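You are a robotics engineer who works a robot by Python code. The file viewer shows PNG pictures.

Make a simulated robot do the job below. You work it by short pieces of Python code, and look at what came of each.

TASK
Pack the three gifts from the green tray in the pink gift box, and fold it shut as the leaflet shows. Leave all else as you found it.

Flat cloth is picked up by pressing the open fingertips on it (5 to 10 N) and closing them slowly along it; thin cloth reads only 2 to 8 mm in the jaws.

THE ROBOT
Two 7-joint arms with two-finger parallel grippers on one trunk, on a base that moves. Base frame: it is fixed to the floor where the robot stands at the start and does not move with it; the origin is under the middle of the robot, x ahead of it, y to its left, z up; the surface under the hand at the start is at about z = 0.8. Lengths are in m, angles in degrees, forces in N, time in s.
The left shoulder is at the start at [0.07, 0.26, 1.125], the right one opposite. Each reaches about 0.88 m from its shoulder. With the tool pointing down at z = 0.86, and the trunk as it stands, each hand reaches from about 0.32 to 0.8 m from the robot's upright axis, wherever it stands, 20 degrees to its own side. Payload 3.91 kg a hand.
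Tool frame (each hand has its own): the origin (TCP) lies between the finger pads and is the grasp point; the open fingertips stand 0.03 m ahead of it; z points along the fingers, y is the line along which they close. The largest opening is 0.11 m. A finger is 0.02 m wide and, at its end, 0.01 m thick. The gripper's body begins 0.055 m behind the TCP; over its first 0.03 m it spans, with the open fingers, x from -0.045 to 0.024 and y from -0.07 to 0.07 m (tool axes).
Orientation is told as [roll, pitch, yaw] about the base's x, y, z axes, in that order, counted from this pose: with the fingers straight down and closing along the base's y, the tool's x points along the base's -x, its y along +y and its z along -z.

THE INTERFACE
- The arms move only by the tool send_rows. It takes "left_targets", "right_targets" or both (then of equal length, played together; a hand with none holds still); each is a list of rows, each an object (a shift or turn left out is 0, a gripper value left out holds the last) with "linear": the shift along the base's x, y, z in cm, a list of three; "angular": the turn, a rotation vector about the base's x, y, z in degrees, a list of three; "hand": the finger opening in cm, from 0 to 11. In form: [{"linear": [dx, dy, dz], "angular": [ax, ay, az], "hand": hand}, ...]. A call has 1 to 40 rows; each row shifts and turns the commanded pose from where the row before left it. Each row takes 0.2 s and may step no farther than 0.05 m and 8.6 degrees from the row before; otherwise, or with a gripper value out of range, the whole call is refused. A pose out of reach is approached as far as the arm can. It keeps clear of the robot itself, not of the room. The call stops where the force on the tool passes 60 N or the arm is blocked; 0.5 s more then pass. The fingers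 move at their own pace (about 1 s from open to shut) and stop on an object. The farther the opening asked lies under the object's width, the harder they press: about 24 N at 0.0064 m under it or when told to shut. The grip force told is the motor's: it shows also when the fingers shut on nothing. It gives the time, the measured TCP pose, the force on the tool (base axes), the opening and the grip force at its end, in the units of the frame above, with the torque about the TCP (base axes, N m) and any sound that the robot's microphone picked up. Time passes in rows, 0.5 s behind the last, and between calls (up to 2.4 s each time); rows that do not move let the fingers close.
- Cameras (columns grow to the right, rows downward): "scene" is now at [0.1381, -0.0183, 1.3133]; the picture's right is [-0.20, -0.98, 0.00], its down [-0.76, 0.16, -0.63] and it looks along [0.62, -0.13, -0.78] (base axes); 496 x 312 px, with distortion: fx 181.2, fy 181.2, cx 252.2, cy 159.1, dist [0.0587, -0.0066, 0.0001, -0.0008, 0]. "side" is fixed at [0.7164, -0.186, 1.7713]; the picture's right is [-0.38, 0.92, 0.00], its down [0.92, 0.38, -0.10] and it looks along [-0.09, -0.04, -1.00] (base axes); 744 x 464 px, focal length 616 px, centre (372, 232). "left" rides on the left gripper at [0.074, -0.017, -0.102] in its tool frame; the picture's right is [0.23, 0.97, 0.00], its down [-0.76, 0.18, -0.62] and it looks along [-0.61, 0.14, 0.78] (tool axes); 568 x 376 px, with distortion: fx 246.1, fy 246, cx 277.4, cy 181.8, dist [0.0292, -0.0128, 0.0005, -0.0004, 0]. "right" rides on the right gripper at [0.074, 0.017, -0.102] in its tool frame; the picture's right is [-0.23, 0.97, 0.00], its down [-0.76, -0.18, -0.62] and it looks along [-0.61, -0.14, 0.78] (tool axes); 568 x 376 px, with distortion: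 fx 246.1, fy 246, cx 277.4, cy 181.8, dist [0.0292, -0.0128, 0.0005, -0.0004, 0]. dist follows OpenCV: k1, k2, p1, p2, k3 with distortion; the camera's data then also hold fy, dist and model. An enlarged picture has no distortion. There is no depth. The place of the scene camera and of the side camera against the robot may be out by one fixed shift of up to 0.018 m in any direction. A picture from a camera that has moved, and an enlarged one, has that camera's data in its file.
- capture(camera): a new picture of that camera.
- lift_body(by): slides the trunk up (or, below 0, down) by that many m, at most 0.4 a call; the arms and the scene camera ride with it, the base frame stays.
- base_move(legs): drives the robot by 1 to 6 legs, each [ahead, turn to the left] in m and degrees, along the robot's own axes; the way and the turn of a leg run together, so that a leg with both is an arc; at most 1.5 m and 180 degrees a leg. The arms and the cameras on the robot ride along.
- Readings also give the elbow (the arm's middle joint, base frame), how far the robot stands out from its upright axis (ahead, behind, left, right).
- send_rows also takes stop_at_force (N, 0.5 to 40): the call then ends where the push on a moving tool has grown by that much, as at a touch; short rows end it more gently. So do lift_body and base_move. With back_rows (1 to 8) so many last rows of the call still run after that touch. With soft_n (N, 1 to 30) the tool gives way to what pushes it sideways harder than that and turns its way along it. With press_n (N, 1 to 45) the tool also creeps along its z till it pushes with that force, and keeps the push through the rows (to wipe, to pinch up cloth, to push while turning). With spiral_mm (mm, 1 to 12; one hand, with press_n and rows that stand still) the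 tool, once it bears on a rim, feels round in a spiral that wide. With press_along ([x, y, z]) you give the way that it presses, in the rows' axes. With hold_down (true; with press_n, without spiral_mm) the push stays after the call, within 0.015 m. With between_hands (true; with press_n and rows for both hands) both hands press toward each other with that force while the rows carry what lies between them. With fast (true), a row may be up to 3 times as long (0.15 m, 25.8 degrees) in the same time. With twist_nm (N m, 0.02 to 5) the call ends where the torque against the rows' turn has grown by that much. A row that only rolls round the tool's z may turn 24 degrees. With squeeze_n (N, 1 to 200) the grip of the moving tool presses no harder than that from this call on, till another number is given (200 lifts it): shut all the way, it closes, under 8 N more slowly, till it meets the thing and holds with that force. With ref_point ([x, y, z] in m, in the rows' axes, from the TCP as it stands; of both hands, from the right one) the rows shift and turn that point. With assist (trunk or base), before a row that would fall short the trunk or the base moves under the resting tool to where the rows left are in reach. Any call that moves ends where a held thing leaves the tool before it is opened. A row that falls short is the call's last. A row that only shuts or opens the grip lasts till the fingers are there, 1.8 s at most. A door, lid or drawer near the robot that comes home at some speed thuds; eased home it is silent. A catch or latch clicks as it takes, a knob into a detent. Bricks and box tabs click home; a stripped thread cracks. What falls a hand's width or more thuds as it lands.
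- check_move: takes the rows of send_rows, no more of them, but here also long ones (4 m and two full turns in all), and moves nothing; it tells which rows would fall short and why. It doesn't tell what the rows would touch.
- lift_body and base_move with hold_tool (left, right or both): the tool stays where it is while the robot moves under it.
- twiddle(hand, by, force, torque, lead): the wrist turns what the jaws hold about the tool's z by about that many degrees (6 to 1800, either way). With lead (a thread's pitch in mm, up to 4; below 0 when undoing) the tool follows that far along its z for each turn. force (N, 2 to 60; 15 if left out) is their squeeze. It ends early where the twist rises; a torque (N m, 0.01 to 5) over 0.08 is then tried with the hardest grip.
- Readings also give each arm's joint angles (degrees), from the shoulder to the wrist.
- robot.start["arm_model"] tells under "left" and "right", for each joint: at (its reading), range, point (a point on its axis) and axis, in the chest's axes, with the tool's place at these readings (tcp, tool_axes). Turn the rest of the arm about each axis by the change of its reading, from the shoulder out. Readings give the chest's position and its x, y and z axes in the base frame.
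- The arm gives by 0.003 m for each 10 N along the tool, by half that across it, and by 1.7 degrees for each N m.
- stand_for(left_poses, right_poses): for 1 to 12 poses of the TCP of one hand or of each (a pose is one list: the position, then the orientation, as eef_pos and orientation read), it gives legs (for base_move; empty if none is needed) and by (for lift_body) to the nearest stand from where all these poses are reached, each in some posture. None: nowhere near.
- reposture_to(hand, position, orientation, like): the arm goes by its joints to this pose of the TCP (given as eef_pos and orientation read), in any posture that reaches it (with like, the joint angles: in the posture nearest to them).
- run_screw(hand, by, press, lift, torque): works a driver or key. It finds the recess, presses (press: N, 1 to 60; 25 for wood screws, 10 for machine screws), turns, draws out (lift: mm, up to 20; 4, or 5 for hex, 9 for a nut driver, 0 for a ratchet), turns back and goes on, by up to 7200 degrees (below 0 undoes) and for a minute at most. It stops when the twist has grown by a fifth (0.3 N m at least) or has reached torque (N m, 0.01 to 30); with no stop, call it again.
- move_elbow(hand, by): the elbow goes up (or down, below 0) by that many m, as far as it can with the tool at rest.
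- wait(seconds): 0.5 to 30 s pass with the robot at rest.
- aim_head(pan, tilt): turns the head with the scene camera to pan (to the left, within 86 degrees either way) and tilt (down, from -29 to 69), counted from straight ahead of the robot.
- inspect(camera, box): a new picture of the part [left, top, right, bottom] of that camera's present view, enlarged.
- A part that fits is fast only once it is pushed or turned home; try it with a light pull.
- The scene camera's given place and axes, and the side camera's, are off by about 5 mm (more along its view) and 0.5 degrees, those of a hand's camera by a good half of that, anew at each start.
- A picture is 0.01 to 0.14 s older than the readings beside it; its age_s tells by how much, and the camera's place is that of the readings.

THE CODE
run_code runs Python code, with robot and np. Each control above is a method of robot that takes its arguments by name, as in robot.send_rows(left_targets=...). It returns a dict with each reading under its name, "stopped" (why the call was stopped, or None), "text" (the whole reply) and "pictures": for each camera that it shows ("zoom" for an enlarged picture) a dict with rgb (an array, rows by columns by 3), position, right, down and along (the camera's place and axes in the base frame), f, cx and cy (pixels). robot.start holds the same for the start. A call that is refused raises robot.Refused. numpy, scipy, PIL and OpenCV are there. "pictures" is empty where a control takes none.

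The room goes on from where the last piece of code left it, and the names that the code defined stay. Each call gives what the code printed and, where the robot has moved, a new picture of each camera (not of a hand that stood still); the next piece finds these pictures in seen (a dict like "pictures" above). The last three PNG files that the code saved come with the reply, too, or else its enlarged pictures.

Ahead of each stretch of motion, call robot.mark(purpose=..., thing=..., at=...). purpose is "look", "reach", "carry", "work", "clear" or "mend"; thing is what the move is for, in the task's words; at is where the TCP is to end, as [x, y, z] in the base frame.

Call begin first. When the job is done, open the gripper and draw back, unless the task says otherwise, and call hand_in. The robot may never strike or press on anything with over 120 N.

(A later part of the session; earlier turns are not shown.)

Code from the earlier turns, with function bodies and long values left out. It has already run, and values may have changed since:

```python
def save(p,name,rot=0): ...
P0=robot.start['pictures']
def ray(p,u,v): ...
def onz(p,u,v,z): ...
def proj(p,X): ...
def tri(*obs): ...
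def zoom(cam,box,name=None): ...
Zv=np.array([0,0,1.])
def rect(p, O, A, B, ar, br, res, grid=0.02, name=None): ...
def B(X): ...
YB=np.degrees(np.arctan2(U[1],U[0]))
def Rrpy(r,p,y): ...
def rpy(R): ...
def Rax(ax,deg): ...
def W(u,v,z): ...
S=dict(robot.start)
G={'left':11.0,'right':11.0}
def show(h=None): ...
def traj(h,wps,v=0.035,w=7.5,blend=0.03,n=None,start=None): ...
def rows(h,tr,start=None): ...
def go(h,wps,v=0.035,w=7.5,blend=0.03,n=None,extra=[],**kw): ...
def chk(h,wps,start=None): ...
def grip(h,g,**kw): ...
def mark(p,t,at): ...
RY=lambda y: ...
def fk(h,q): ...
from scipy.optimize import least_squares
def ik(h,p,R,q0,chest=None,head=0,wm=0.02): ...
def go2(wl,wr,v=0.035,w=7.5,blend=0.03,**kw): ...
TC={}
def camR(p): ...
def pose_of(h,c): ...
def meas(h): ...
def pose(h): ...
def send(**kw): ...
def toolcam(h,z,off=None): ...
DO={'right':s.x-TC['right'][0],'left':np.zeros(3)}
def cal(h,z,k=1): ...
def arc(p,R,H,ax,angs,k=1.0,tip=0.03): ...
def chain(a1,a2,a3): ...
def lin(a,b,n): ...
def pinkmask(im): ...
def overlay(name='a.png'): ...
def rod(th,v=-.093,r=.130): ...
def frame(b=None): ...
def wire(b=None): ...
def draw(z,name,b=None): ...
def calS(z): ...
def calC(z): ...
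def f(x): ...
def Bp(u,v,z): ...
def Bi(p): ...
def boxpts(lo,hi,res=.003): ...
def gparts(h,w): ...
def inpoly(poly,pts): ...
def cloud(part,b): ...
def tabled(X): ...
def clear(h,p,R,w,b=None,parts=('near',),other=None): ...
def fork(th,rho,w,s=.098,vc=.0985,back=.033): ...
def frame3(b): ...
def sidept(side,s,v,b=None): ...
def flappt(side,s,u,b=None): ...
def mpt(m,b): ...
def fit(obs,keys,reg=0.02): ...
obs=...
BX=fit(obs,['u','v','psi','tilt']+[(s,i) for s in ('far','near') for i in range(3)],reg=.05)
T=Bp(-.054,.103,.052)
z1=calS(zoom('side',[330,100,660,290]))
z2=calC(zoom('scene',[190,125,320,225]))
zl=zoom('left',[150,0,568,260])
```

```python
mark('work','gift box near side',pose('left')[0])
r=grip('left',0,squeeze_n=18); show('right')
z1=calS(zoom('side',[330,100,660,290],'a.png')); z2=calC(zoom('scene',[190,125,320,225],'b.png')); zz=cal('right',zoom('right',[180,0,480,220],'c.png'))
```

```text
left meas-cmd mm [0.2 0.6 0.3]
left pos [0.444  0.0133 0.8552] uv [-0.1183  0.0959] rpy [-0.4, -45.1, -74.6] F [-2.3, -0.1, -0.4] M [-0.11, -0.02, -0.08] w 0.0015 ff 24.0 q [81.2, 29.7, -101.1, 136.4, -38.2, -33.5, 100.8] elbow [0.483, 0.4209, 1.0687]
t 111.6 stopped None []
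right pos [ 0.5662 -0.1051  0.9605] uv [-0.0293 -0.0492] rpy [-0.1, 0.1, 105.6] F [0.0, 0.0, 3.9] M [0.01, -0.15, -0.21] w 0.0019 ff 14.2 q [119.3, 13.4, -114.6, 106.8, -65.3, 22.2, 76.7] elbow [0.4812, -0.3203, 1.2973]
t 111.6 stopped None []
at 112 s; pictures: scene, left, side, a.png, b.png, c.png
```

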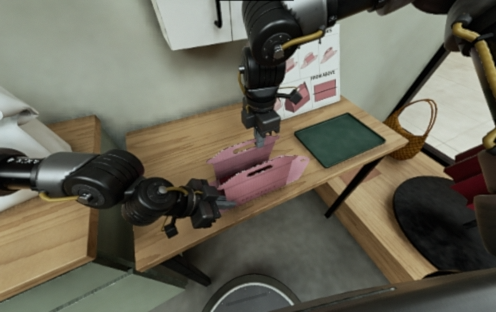

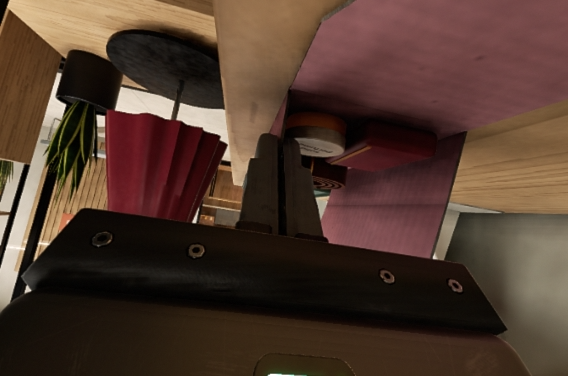

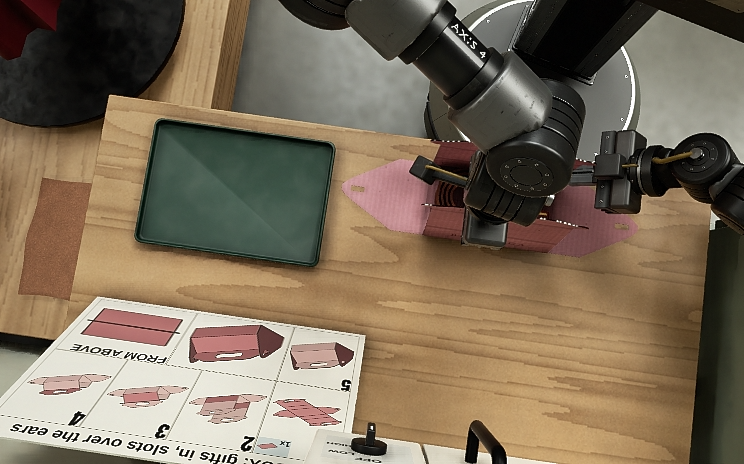

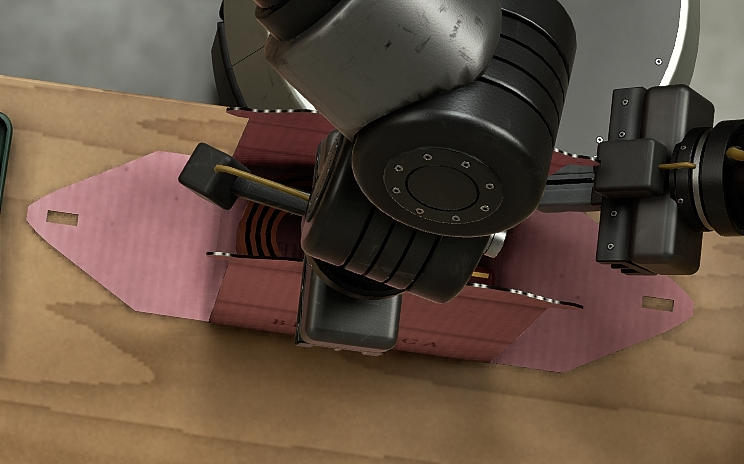

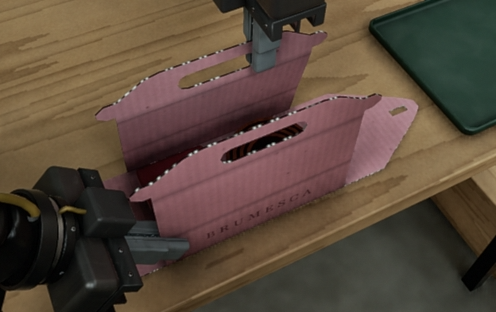

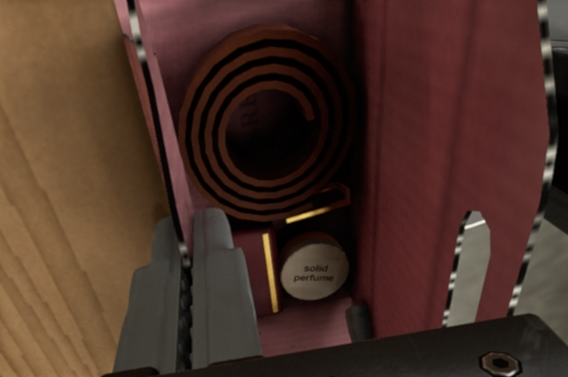

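```python
obs=[(z1,(62,218.5),('R',.1105,0)),(z1,(658,304),('L',.1105,0)),(z1,(158,152),('R',.051,-.0575)),(z1,(136,311),('R',.051,.0575)),(z1,(562,373),('L',.051,.0575)),
(z1,(227,108),('near',.1365,-.114)),(z1,(207,253),('far',.1365,-.114)),(z1,(582,307),('far',.1365,.114)),
(z2,(381,96),('near',.1365,-.114)),(z2,(129,199),('near',.1365,.114)),(z2,(326,35),('far',.1365,-.114)),(z2,(95,116),('far',.1365,.114)),(z2,(398,111),('R',.1105,0)),(z2,(345,185),('near',0,-.0985)),(z2,(352,161),('near',.0498,-.0985)),(z2,(330,94),('near',.164,-.054)),(z2,(162,69),('far',.164,.054)),(z2,(293,100),('far',.0498,-.0985))]
BX=fit(obs[:-1],['u','v','psi']+[(s,i) for s in ('far','near') for i in range(3)],reg=.15)
O,Ub,Vb=frame(); YR=YB+BX['psi']+90; YL=YR+180; RV=RY(YR)
for h in G: print(h,Bi(pose(h)[0]))
print(Bi(sidept('near',.164,0)),Bi(sidept('far',.164,0)))
def cap(fu,fv,ps,w,z=.156):
    R=Rax(Zv,ps)@RV; return Bp(fu,fv,z)-R@np.array([0,-w/200,0]),R,w
CP=[cap(.033,-.045,0,1.5),cap(.036,-.047,22,5),cap(.038,-.05,46,8),cap(.036,-.052,55,11),cap(.020,-.052,52,11),cap(.014,-.05,38,11,.154),cap(.020,-.047,20,10.6,.154),cap(.030,-.045,0,9.6,.154)]
print(RV[:,1]@Ub)
for p,R,w_ in traj('right',CP,v=.012,w=5,blend=.003): print(Bi(p),round(w_,1),clear('right',p,R,w_,other=('left',*pose('left'),.2)))
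r=chk('right',CP)
```

```text
{'u': -60.1, 'v': -5.7, 'psi': -0.1, ('far', 0): 96.0, ('far', 1): 107.7, ('far', 2): 91.2, ('near', 0): 85.5, ('near', 1): 91.4, ('near', 2): 91.5} res mm [-0.6 -0.8 -1.8 -1.  -1.2 -1.6 -1.9 -0.7 -0.2 -0.9 -0.7 -0.8 -1.  -0.6
 -1.1 -0.7  0.3  0.  -0.3 -1.   0.1 -1.3 -0.5 -0.2 -0.3 -2.2 -2.6 -0.7
 -0.1 -0.4 -4.2  3.4 -3.5  1.8]
left [-0.0586  0.1015  0.0524]
right [ 0.0308 -0.045   0.159 ]
[-0.0585 -0.      0.1638] [ 0.0299 -0.      0.1604]
-1.0
[ 0.0274 -0.045   0.1571] 1.0  |near f+ 65 f- 91 body 51 cam 107 |table f+ 129 f- 129 body 214 cam 249 |other 141
[ 0.0241 -0.0462  0.156 ] 1.9  |near f+ 57 f- 92 body 48 cam 106 |table f+ 128 f- 128 body 213 cam 248 |other 142
[ 0.0213 -0.0487  0.156 ] 2.7  |near f+ 49 f- 92 body 47 cam 110 |table f+ 128 f- 128 body 213 cam 248 |other 144
[ 0.0185 -0.0513  0.156 ] 3.4  |near f+ 42 f- 91 body 47 cam 113 |table f+ 128 f- 128 body 213 cam 248 |other 144
[ 0.0157 -0.0538  0.156 ] 4.2  |near f+ 35 f- 91 body 47 cam 116 |table f+ 128 f- 128 body 213 cam 248 |other 143
[ 0.013  -0.0564  0.156 ] 5.0  |near f+ 29 f- 90 body 47 cam 120 |table f+ 128 f- 128 body 213 cam 248 |other 141
[ 0.0123 -0.0608  0.156 ] 5.6  |near f+ 26 f- 90 body 47 cam 124 |table f+ 128 f- 128 body 213 cam 248 |other 139
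[ 0.0118 -0.0654  0.156 ] 6.2  |near f+ 24 f- 90 body 47 cam 128 |table f+ 128 f- 128 body 213 cam 248 |other 138
[ 0.0112 -0.0699  0.156 ] 6.8  |near f+ 23 f- 90 body 48 cam 133 |table f+ 128 f- 128 body 213 cam 248 |other 138
[ 0.0107 -0.0745  0.156 ] 7.4  |near f+ 22 f- 89 body 50 cam 137 |table f+ 128 f- 128 body 213 cam 248 |other 138
[ 0.0099 -0.0796  0.156 ] 8.1  |near f+ 22 f- 88 body 52 cam 141 |table f+ 128 f- 128 body 213 cam 248 |other 140
[ 0.0069 -0.0893  0.156 ] 9.7  |near f+ 25 f- 87 body 54 cam 146 |table f+ 128 f- 128 body 213 cam 248 |other 146
[ 0.0019 -0.0968  0.156 ] 11.0  |near f+ 29 f- 83 body 55 cam 147 |table f+ 128 f- 128 body 213 cam 248 |other 145
[-0.0098 -0.0957  0.156 ] 11.0  |near f+ 21 f- 73 body 51 cam 139 |table f+ 128 f- 128 body 213 cam 248 |other 144
[-0.0174 -0.0927  0.1555] 11.0  |near f+ 14 f- 68 body 48 cam 132 |table f+ 128 f- 128 body 213 cam 248 |other 143
[-0.0228 -0.0887  0.1548] 11.0  |near f+ 11 f- 67 body 46 cam 126 |table f+ 127 f- 127 body 212 cam 247 |other 143
[-0.0281 -0.0847  0.1542] 11.0  |near f+ 12 f- 66 body 45 cam 120 |table f+ 126 f- 126 body 211 cam 246 |other 142
[-0.0294 -0.0799  0.154 ] 10.9  |near f+ 11 f- 68 body 45 cam 115 |table f+ 126 f- 126 body 211 cam 246 |other 142
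[-0.0296 -0.0748  0.154 ] 10.8  |near f+ 12 f- 70 body 45 cam 112 |table f+ 126 f- 126 body 211 cam 246 |other 141
[-0.0297 -0.0697  0.154 ] 10.7  |near f+ 14 f- 73 body 45 cam 108 |table f+ 126 f- 126 body 211 cam 246 |other 140
[-0.0294 -0.0647  0.154 ] 10.6  |near f+ 16 f- 75 body 45 cam 106 |table f+ 126 f- 126 body 211 cam 246 |other 139
[-0.0266 -0.0597  0.154 ] 10.3  |near f+ 15 f- 79 body 45 cam 103 |table f+ 126 f- 126 body 211 cam 246 |other 140
[-0.0238 -0.0548  0.154 ] 10.1  |near f+ 12 f- 82 body 45 cam 100 |table f+ 126 f- 126 body 211 cam 246 |other 141
[-0.0209 -0.0499  0.154 ] 9.8  |near f+ 9 f- 86 body 45 cam 96 |table f+ 126 f- 126 body 211 cam 246 |other 141
[-0.019  -0.0466  0.154 ] 9.7  |near f+ 7 f- 88 body 45 cam 94 |table f+ 126 f- 126 body 211 cam 246 |other 140
[-0.018 -0.045  0.154] 9.6  |near f+ 6 f- 89 body 45 cam 93 |table f+ 126 f- 126 body 211 cam 246 |other 138
every row is in reach
at 112 s; pictures: scene, side
```

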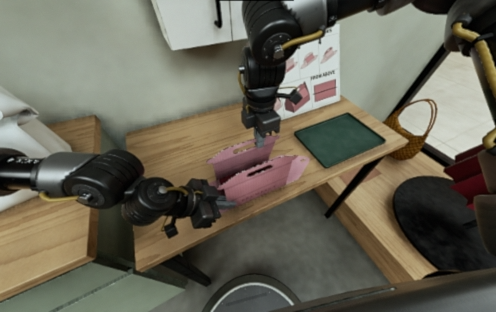

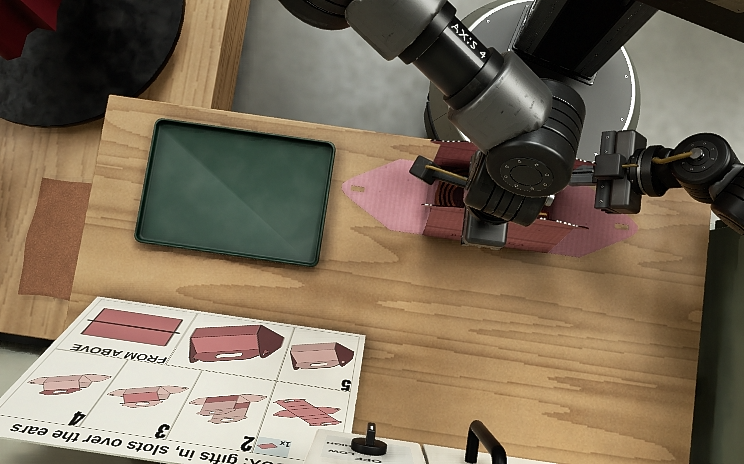

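```python
CP=[cap(.033,-.045,0,1.8),cap(.036,-.048,22,5.2),cap(.038,-.051,46,8.4),cap(.036,-.052,55,11),cap(.020,-.052,52,11),cap(.014,-.051,38,11,.154),cap(.020,-.05,20,10.6,.154),cap(.030,-.05,0,9.6,.154)]
mark('work','gift box handles',CP[-1][0])
r=grip('right',0.9)
r=go('right',CP[:4],v=.012,w=5,blend=.003)
z2=calC(zoom('scene',[190,115,320,215],'b.png')); z1=calS(zoom('side',[330,100,660,290],'a.png')); show('left')
```

```text
right meas-cmd mm [-0.1  0.9 -2.4]
right pos [ 0.567 -0.105  0.958] uv [-0.0285 -0.0493] rpy [0.0, 0.0, 106.1] F [0.0, 0.2, 0.2] M [-0.01, 0.0, 0.01] w 0.0101 ff 0.8 q [119.2, 13.3, -114.7, 106.6, -65.2, 22.3, 76.0] elbow [0.4778, -0.3159, 1.301]
t 112.4 stopped None []
right meas-cmd mm [-0.6  0.6 -0.7]
right pos [ 0.5541 -0.1623  0.9571] uv [-0.0553 -0.1016] rpy [0.2, 0.3, 159.6] F [0.6, 0.5, 0.2] M [-0.01, -0.01, 0.0] w 0.1098 ff 0.0 q [122.9, 20.4, -120.3, 114.2, -61.9, 20.8, 21.2] elbow [0.4619, -0.366, 1.3126]
t 115.7 stopped None []
left pos [0.4442 0.0135 0.8542] uv [-0.118  0.096] rpy [-0.3, -45.1, -74.6] F [-1.1, -0.7, 0.3] M [0.02, -0.04, -0.06] w 0.0014 ff 23.7 q [81.3, 29.6, -101.1, 136.3, -38.2, -33.5, 100.9] elbow [0.4849, 0.4228, 1.0699]
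t 115.7 stopped None []
at 116 s; pictures: scene, right, side, b.png, a.png
```

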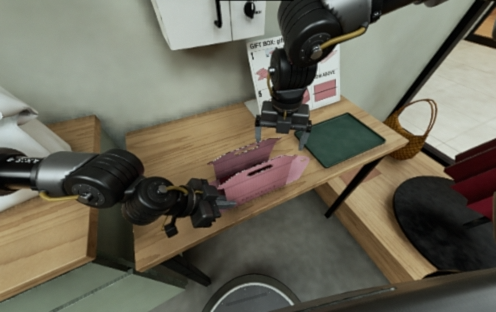

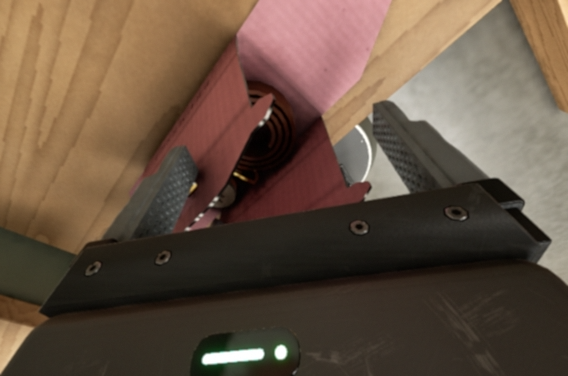

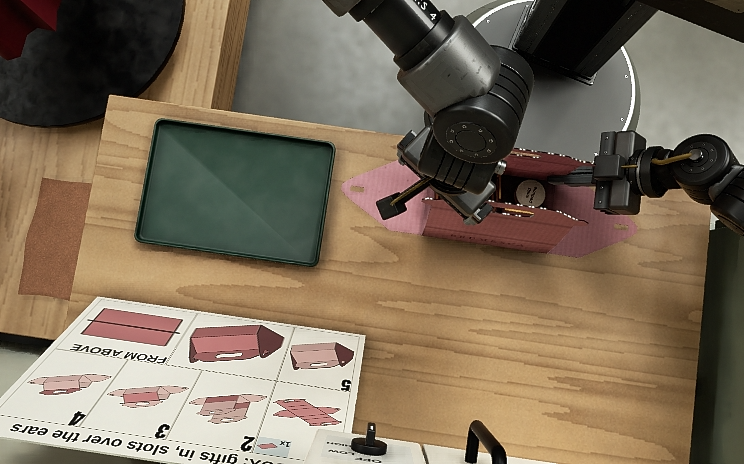

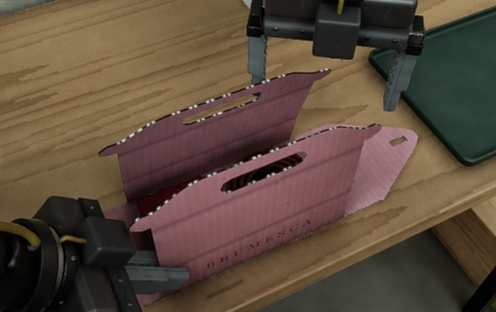

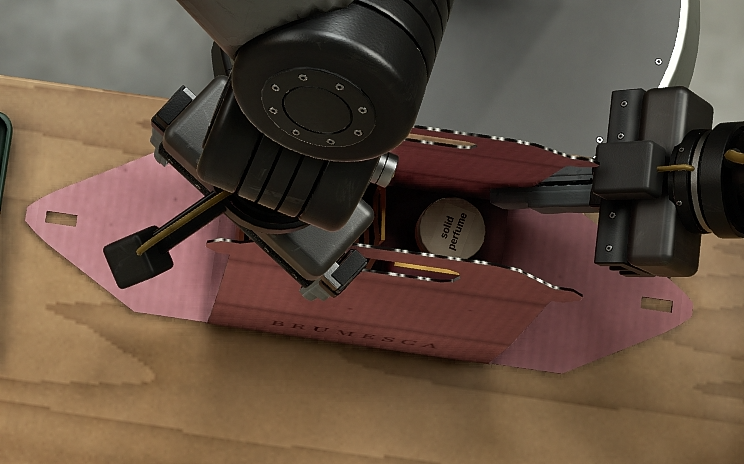

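```python
CP2=[cap(.022,-.052,52,11),cap(.016,-.051,38,11,.154),cap(.022,-.05,20,10.6,.154),cap(.030,-.05,0,9.6,.154)]
r=go('right',CP2,v=.012,w=5,blend=.003)
z2=calC(zoom('scene',[190,115,320,215],'b.png')); z1=calS(zoom('side',[330,100,660,290],'a.png')); show('left')
```

```text
right meas-cmd mm [-0.4  1.6 -1.5]
right pos [ 0.5204 -0.1226  0.9534] uv [-0.0781 -0.0547] rpy [0.2, 0.1, 104.1] F [0.5, 0.2, 0.7] M [0.0, 0.0, 0.03] w 0.0959 ff 0.0 q [120.9, 16.7, -114.3, 118.6, -63.3, 19.3, 86.0] elbow [0.4672, -0.3423, 1.3081]
t 118.9 stopped None []
left pos [0.4442 0.0137 0.8542] uv [-0.118   0.0962] rpy [-0.3, -45.1, -74.6] F [0.7, -1.1, -0.2] M [-0.06, -0.03, -0.1] w 0.0014 ff 24.2 q [81.3, 29.6, -101.1, 136.3, -38.3, -33.5, 101.0] elbow [0.4849, 0.4228, 1.0699]
t 118.9 stopped None []
at 119 s; pictures: scene, right, side, b.png, a.png
```

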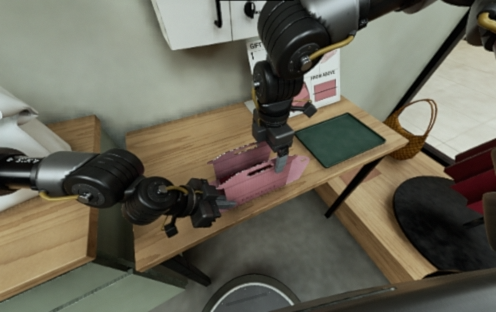

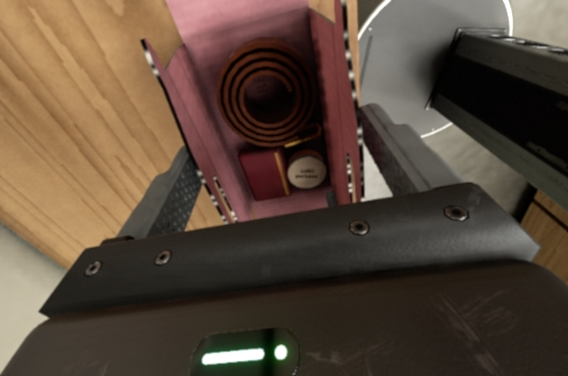

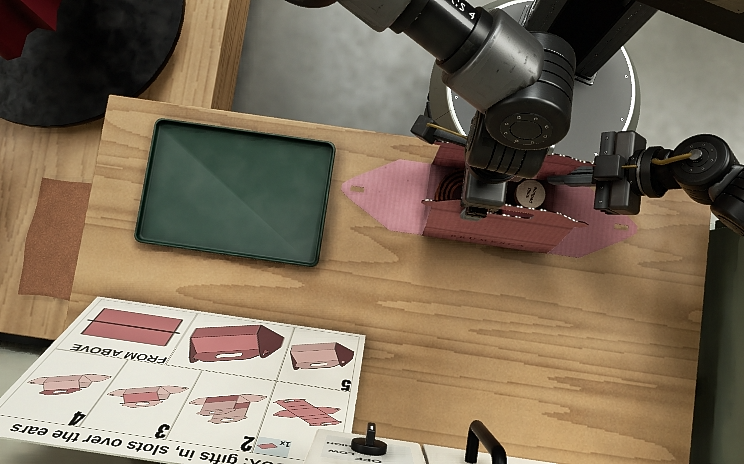

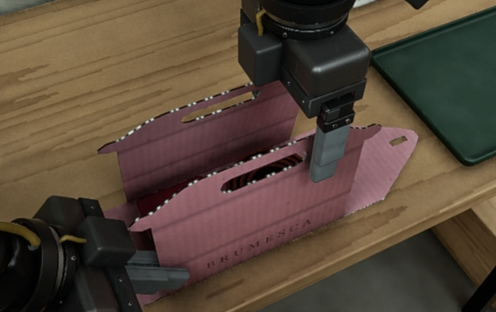

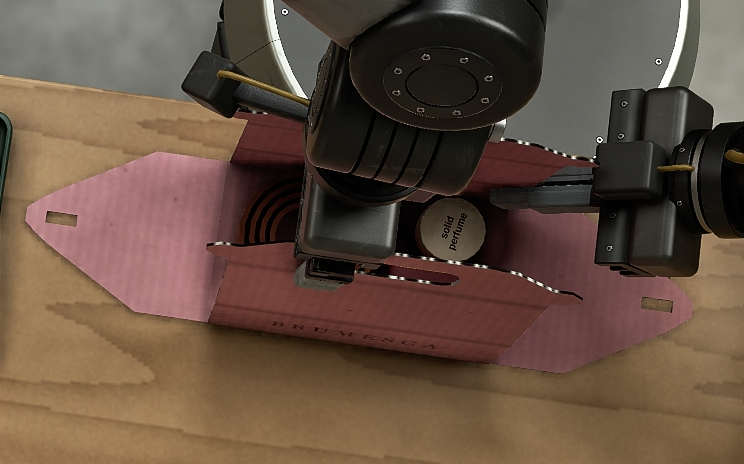

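```python
p,R=pose('left'); T=Bp(-.056,.165,.075)
mark('clear','gift box near side',T)
r=send(right_targets=[{'linear':[float(x) for x in .2*Ub]}]*3+[{}],left_targets=[{},{},{'hand':1.3},{}]); show()
if S['left_gripper_width']<0.008: r=grip('left',1.3)
r=go('left',[(T,None,None)],v=.012)
z2=calC(zoom('scene',[190,115,320,215],'b.png')); z1=calS(zoom('side',[330,100,660,290],'a.png')); z3=calC(zoom('scene',[0,60,200,260],'c.png'))
print(B(tri((P0['left'],467,117),(P0['scene'],106,221))[0]),tri((P0['left'],467,117),(P0['scene'],106,221))[1])
```

```text
left meas-cmd mm [0.8 0.8 0.4]
right meas-cmd mm [-1.  -0.7 -0.9]
left pos [0.4442 0.0137 0.854 ] uv [-0.118   0.0962] rpy [-0.4, -45.1, -74.2] F [-0.1, -1.1, 0.2] M [0.03, 0.0, 0.01] w 0.0134 ff 0.0 q [81.3, 29.5, -101.2, 136.5, -38.4, -34.1, 101.6] elbow [0.4839, 0.4195, 1.0706]
right pos [ 0.5256 -0.1219  0.9539] uv [-0.0728 -0.0554] rpy [0.2, 0.1, 104.1] F [0.4, -0.7, -0.4] M [-0.03, -0.03, 0.03] w 0.0964 ff 0.2 q [120.8, 16.4, -114.4, 117.3, -63.5, 19.7, 85.1] elbow [0.4701, -0.337, 1.3044]
t 119.9 stopped None []
left meas-cmd mm [ 0.6 -1.3 -1.5]
left pos [0.4312 0.0738 0.8753] uv [-0.1156  0.1577] rpy [-0.4, -45.1, -74.2] F [0.0, -0.1, -0.5] M [0.0, -0.02, -0.02] w 0.0134 ff 0.1 q [89.7, 40.0, -109.6, 143.9, -31.3, -30.6, 98.2] elbow [0.4544, 0.4805, 1.1143]
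t 122.0 stopped None []
[-0.128   0.372   0.0799] [0.00016704281317566106, 0.0001670428131756358]
at 122 s; pictures: scene, right, left, side, b.png, a.png, c.png
```

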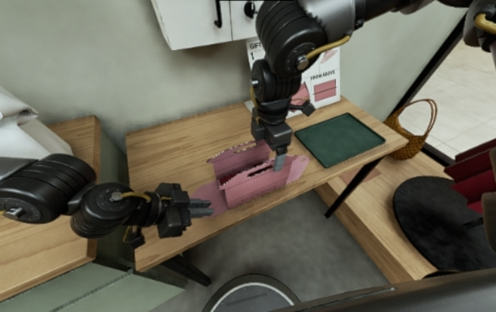

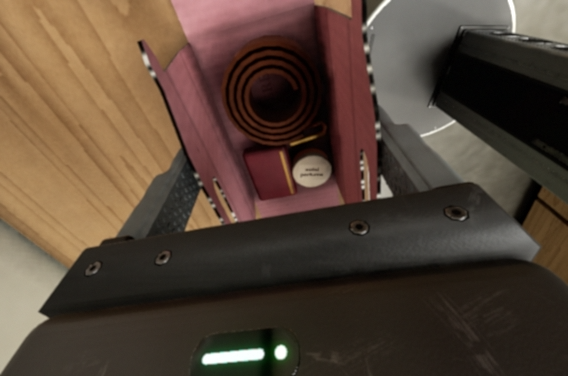

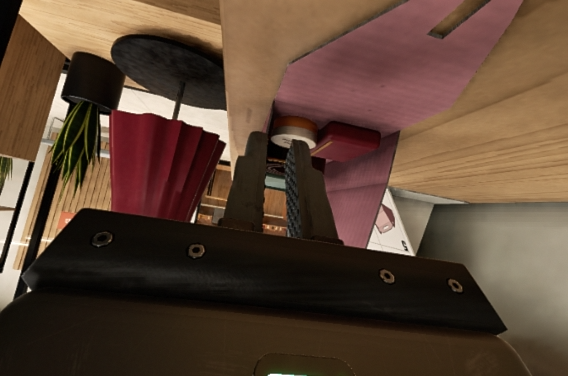

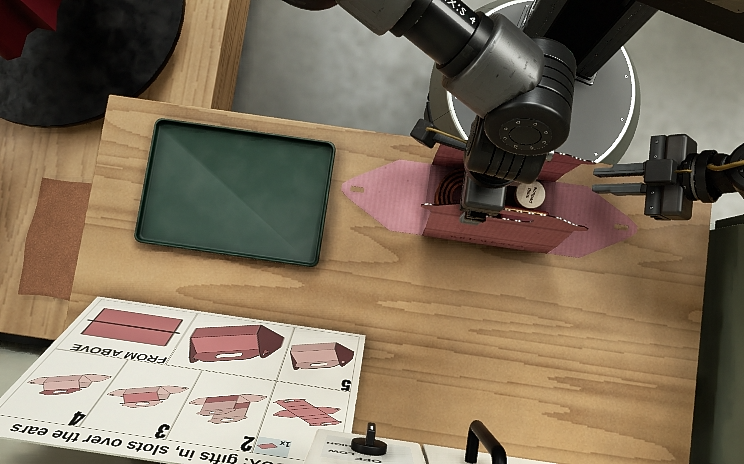

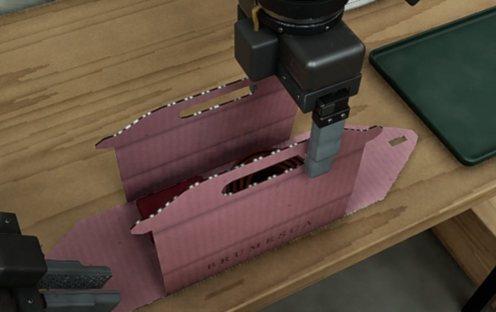

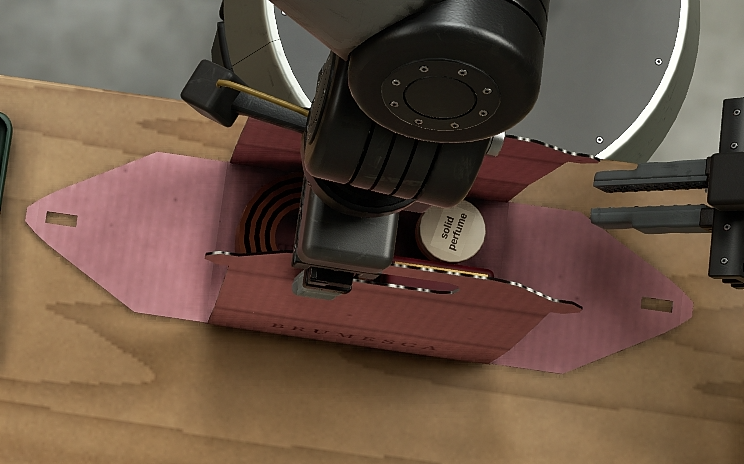

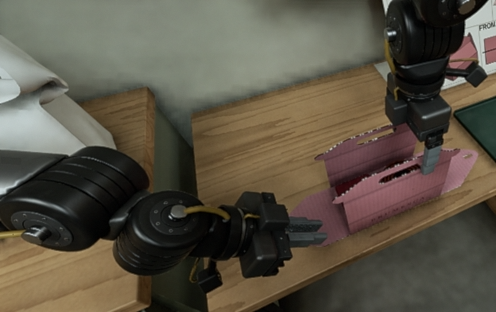

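```python
T=Bp(0,-.05,.143); mark('work','gift box handles',T)
r=go('right',[(Bp(0,-.05,.151),RV,7.0),(T,RV,2.6)],n=14,blend=.002,extra=[{},{}],squeeze_n=200)
z2=calC(zoom('scene',[190,125,320,225],'b.png')); z1=calS(zoom('side',[330,100,660,290],'a.png')); zz=cal('right',zoom('right',[130,0,430,220],'c.png'))
```

```text
right meas-cmd mm [ 0.8 -1.   1.9]
right pos [ 0.5387 -0.1196  0.9457] uv [-0.0596 -0.0564] rpy [0.0, -0.2, 104.4] F [-0.5, -0.2, 4.2] M [-0.03, -0.01, 0.01] w 0.0253 ff 2.5 q [119.4, 16.0, -115.1, 114.5, -63.4, 19.0, 82.5] elbow [0.4777, -0.3368, 1.2965]
t 125.6 stopped None []
at 126 s; pictures: scene, right, side, b.png, a.png, c.png
```

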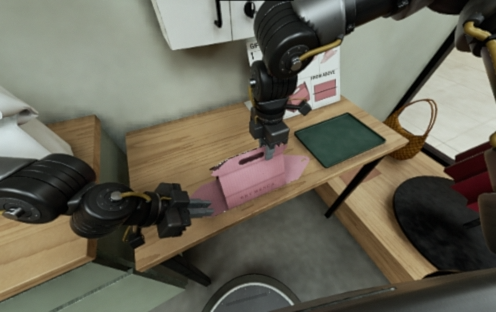

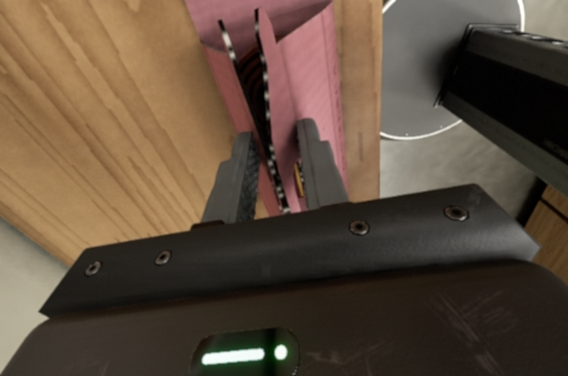

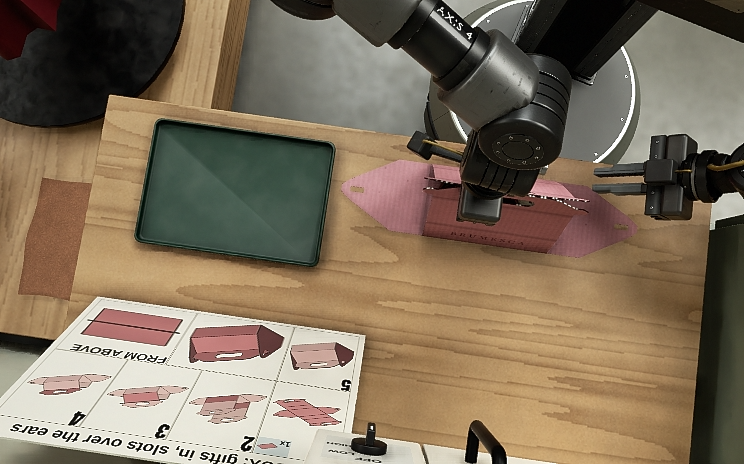

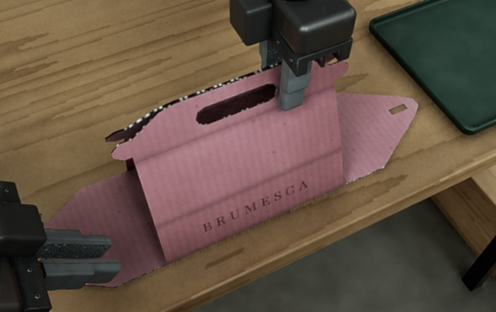

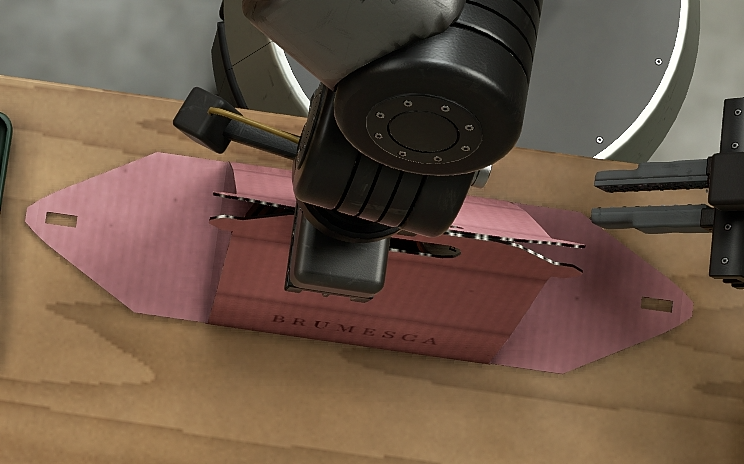

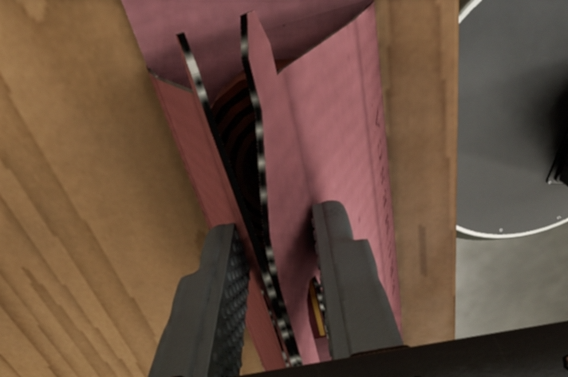

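```python
def onv(z,uv,v):
    o,d=ray(z,*uv); O,u_,v_=frame(); return Bi(o+d*(v-(o-O)@v_)/(d@v_))
print(Bi(zz['position']))
print('far R',onv(zz,(181,35),-.114),Bi(tri((zz,181,35),(z1,209,219),(z2,341,54))[0]))
print('near R',onv(zz,(248,13),-.114),Bi(tri((zz,248,13),(z1,214,194),(z2,348,65))[0]))
print('far L',Bi(tri((z1,582,270),(z2,106,139))[0]),'near L',Bi(tri((z1,585,245),(z2,112,155))[0]))
z4=cal('right',zoom('right',[205,0,305,66],'a.png')); z5=calC(zoom('scene',[202,152,242,182],'b.png'))
```

```text
[-0.0158 -0.1222  0.2463]
far R [ 0.0163 -0.114   0.0956] [ 0.0085 -0.1156  0.1253]
near R [-0.0037 -0.114   0.0818] [-0.0072 -0.1149  0.1247]
far L [0.0073 0.1132 0.1275] near L [-0.0087  0.1138  0.1256]
at 126 s; pictures: a.png, b.png
```

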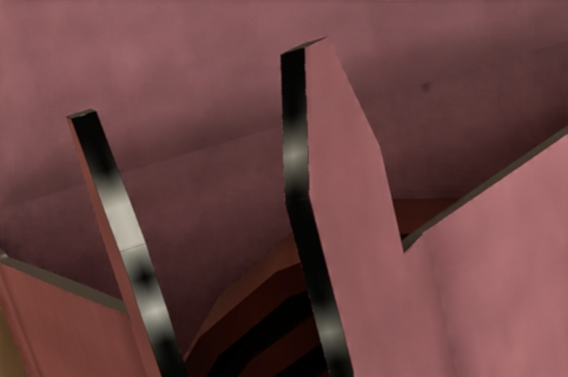

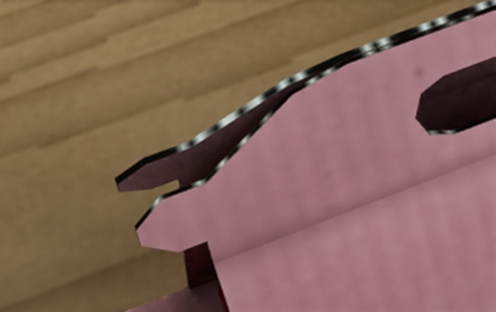

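```python
r=send(right_targets=[{'linear':[0,0,-.07],'hand':2.1},{'linear':[0,0,-.07],'hand':1.6},{'linear':[0,0,-.07],'hand':1.2},{'hand':0}]); show('right')
z2=calC(zoom('scene',[190,125,320,225],'b.png')); z5=calC(zoom('scene',[202,152,242,182],'a.png')); zz=cal('right',zoom('right',[130,0,430,220],'c.png'))
```

```text
right meas-cmd mm [ 0.4  0.  -0.8]
right pos [ 0.539  -0.1194  0.9421] uv [-0.0592 -0.0563] rpy [0.0, 0.2, 104.3] F [0.2, 0.3, 0.0] M [-0.12, -0.01, -0.04] w 0.0039 ff 23.7 q [119.0, 15.7, -115.3, 114.5, -63.6, 18.6, 82.7] elbow [0.4757, -0.3355, 1.2947]
t 132.8 stopped None []
at 133 s; pictures: scene, right, side, b.png, a.png, c.png
```

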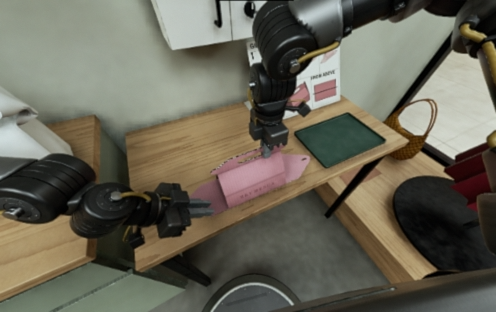

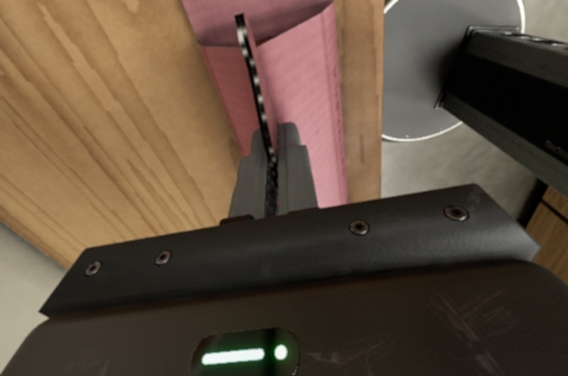

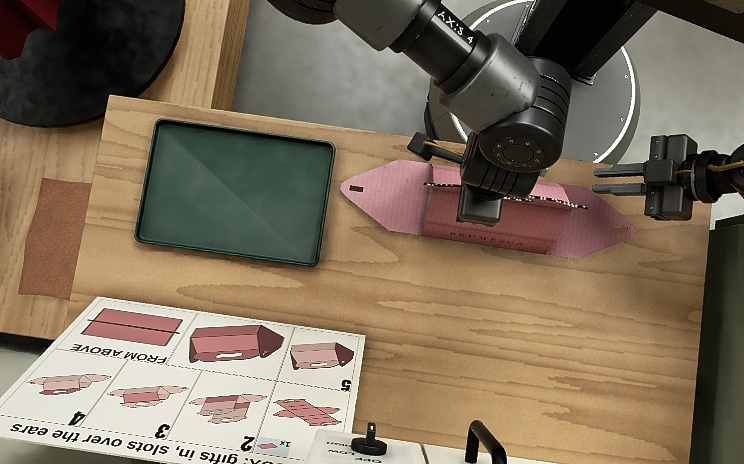

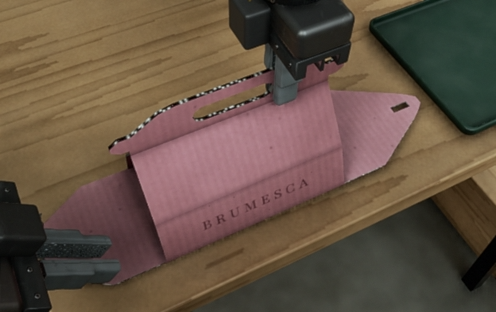

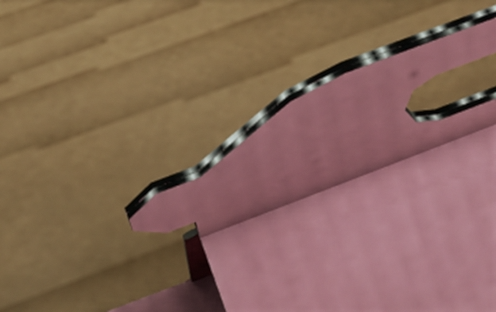

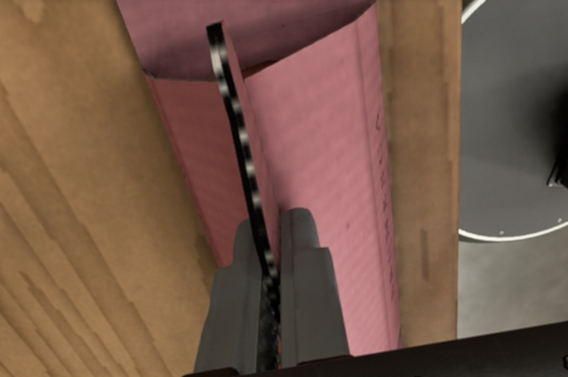

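```python
def pushpose(h,vK,zK,beta,w=None,u=0):
    sg=1 if h=='left' else -1; O,u_,v_=frame(); R=Rax(-sg*u_,beta)@RY(YB+BX['psi']+(270 if h=='left' else 90))
    return Bp(u,sg*vK,zK)-R@np.array([-.01,0,.03]),R,w
a=pushpose('left',.238,.045,20); b=pushpose('left',.236,.009,20)
r=chk('left',[a,b,pushpose('left',.212,.009,20),pushpose('left',.19,.06,22),pushpose('left',.102,.107,25)])
tl=traj('left',[a,b],v=.015,w=4,blend=.01); pr,Rr=pose('right'); PR0=pr.copy()
TR=pr+[0,0,.040]-.008*Vb; trr=traj('right',[(TR,None,None)],v=.008)
rl=rows('left',tl); rr=rows('right',trr); k=len(rl)-3
if 'short' not in r['text']:
    mark('reach','gift box left end flap',b[0])
    r=send(left_targets=rl+[{}]*(k+len(rr)-len(rl)),right_targets=[{}]*k+rr); show()
z2=calC(zoom('scene',[150,115,320,235],'b.png')); z1=calS(zoom('side',[330,100,744,320],'a.png')); zl=zoom('left',[130,40,430,240],'c.png')
```

```text
every row is in reach
left meas-cmd mm [-1.2 -0.1 -0.9]
right meas-cmd mm [-1.1  0.8  1.6]
left pos [0.4617 0.1769 0.8339] uv [-0.0605  0.2499] rpy [0.2, -20.1, -76.1] F [-0.8, 0.6, 0.9] M [-0.01, 0.01, -0.01] w 0.0134 ff 0.0 q [101.0, 39.9, -118.0, 136.2, -49.6, -14.0, 102.5] elbow [0.4493, 0.4813, 1.1715]
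right pos [ 0.5394 -0.1268  0.9841] uv [-0.0607 -0.0635] rpy [0.1, 0.2, 104.3] F [0.4, 0.0, -2.5] M [-0.13, -0.05, -0.02] w 0.0039 ff 23.6 q [123.8, 17.3, -114.0, 114.2, -65.1, 24.0, 81.1] elbow [0.4597, -0.3477, 1.3227]
t 136.7 stopped None []
at 137 s; pictures: scene, right, left, side, b.png, a.png, c.png
```

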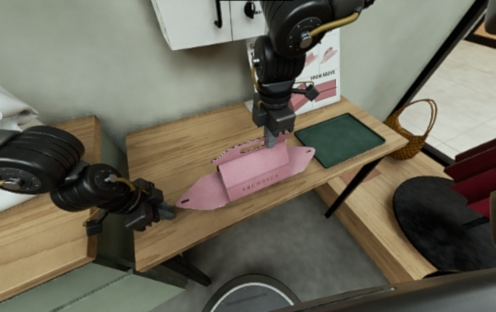

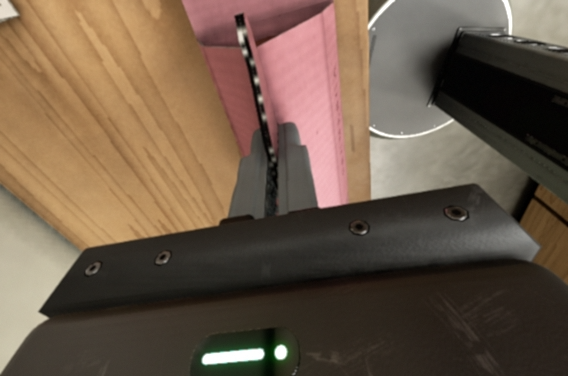

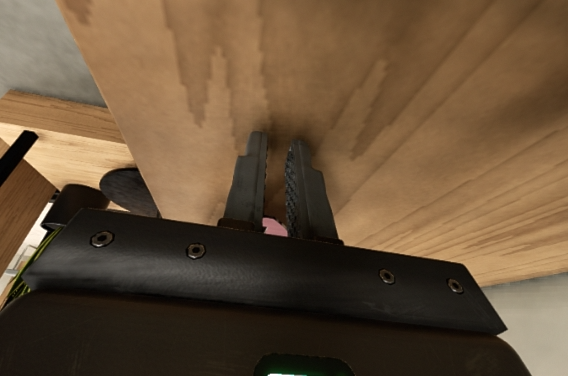

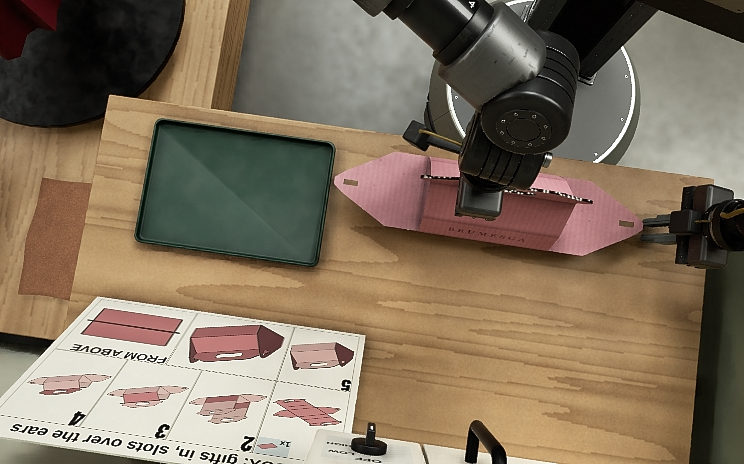

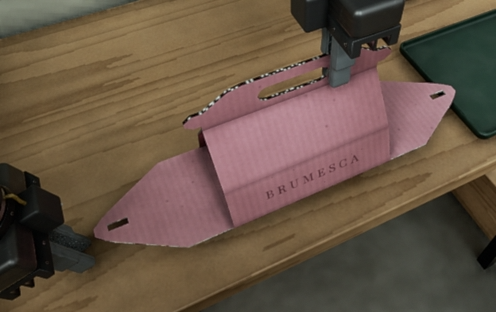

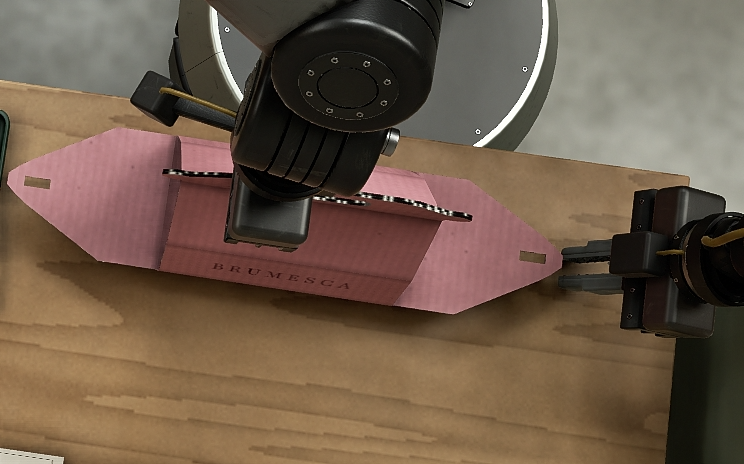

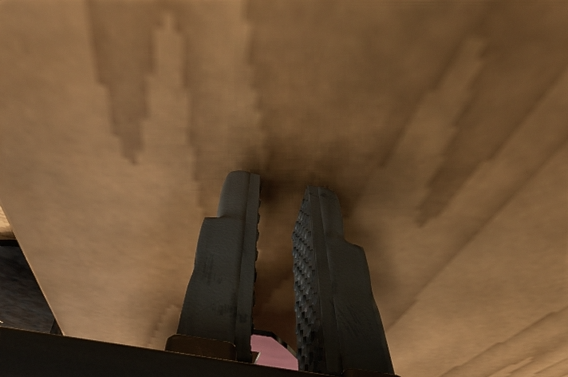

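```python
obs=[(zl,(260,173),(.01,-.0067,.03)),(zl,(307,186),(.01,.0067,.03)),(zl,(293,240),(-.01,.0067,.03)),(P0['left'],(181,114),(.01,-.055,.03)),(P0['left'],(182,143),(-.01,-.055,.03)),(P0['left'],(368,155),(.01,.055,.03)),(P0['left'],(355,179),(-.01,.055,.03))]
def f(o): return np.concatenate([(proj(toolcam('left',z,o),X)-uv)/z['f']*150 for z,uv,X in obs])
s=least_squares(f,TC['left'][0]); print(s.x,f(s.x).round(2)); DO['left']=s.x-TC['left'][0]
X,e=tri((cal('left',zl),264,332),(z1,562,261),(z2,94,232)); print('tip',Bi(X),e)
for n,a,b in (('slotL',(532.5,257),(118,224)),('slotR',(37,183),(437,95)),('earL',(473,218),(183,125)),('earR',(163,171),(391,49))):
    X,e=tri((z1,*a),(z2,*b)); print(n,Bi(X),e)
p,R=pose('left'); print('K',Bi(p+R@[-.01,0,.03]))
```

```text
[ 0.0749 -0.0166 -0.0974] [ 0.85  0.4  -0.45 -0.93 -0.97 -1.37  0.1   0.47 -0.2   2.01  0.54 -0.81
  0.05  0.11]
tip [0.0015 0.226  0.0405] [0.00038186673749343597, 0.0011826737500353062, 0.001138226658126581]
slotL [0.0013 0.2015 0.0388] [0.001507176428161443, 0.001507176428161629]
slotR [-0.0006 -0.2193  0.0422] [0.0004162638625407068, 0.0004162638625405791]
earL [-0.0003  0.1068  0.1614] [0.0016866544428076715, 0.0016866544428076448]
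earR [-0.0017 -0.1222  0.1648] [0.0010166601616310618, 0.0010166601616310386]
K [-0.0005  0.236   0.0087]
at 137 s; pictures: none, as the robot has not moved
```

```python
a=pushpose('left',.214,.009,20,u=.001); b=pushpose('left',.210,.009,20,u=.001)
t1=traj('left',[a],n=4); t2=traj('left',[b],n=11,start=a[:2]); rl=rows('left',t1+t2)
pr,Rr=pose('right'); TR=pr.copy(); TR[2]=.802+.128
rr=[{}]*4+rows('right',traj('right',[(TR,Rax(Ub,.4)@Rr,None)],n=11))
mark('work','gift box roof',TR)
r=send(left_targets=rl+[{}]*2,right_targets=rr+[{}]*2); show()
z2=calC(zoom('scene',[150,115,320,235],'b.png')); z1=calS(zoom('side',[330,100,744,320],'a.png')); zl=zoom('left',[130,40,430,240],'c.png')
```

```text
left meas-cmd mm [-0.8  1.  -0.3]
right meas-cmd mm [ 0.  -0.6 10.4]
left pos [0.4687 0.153  0.8352] uv [-0.0596  0.2251] rpy [0.3, -20.0, -75.7] F [1.6, 1.9, -0.1] M [0.01, -0.01, 0.02] w 0.0132 ff 1.0 q [101.2, 35.2, -118.2, 134.2, -48.7, -14.2, 105.5] elbow [0.4656, 0.4572, 1.1784]
right pos [ 0.5401 -0.1271  0.94  ] uv [-0.0601 -0.064 ] rpy [-0.3, -0.4, 104.4] F [1.8, -2.6, 23.1] M [-0.03, -0.05, 0.07] w 0.0039 ff 24.1 q [118.7, 17.1, -116.2, 114.8, -62.6, 17.7, 81.6] elbow [0.478, -0.3463, 1.294]
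t 140.1 stopped None []
at 140 s; pictures: scene, right, left, side, b.png, a.png, c.png
```

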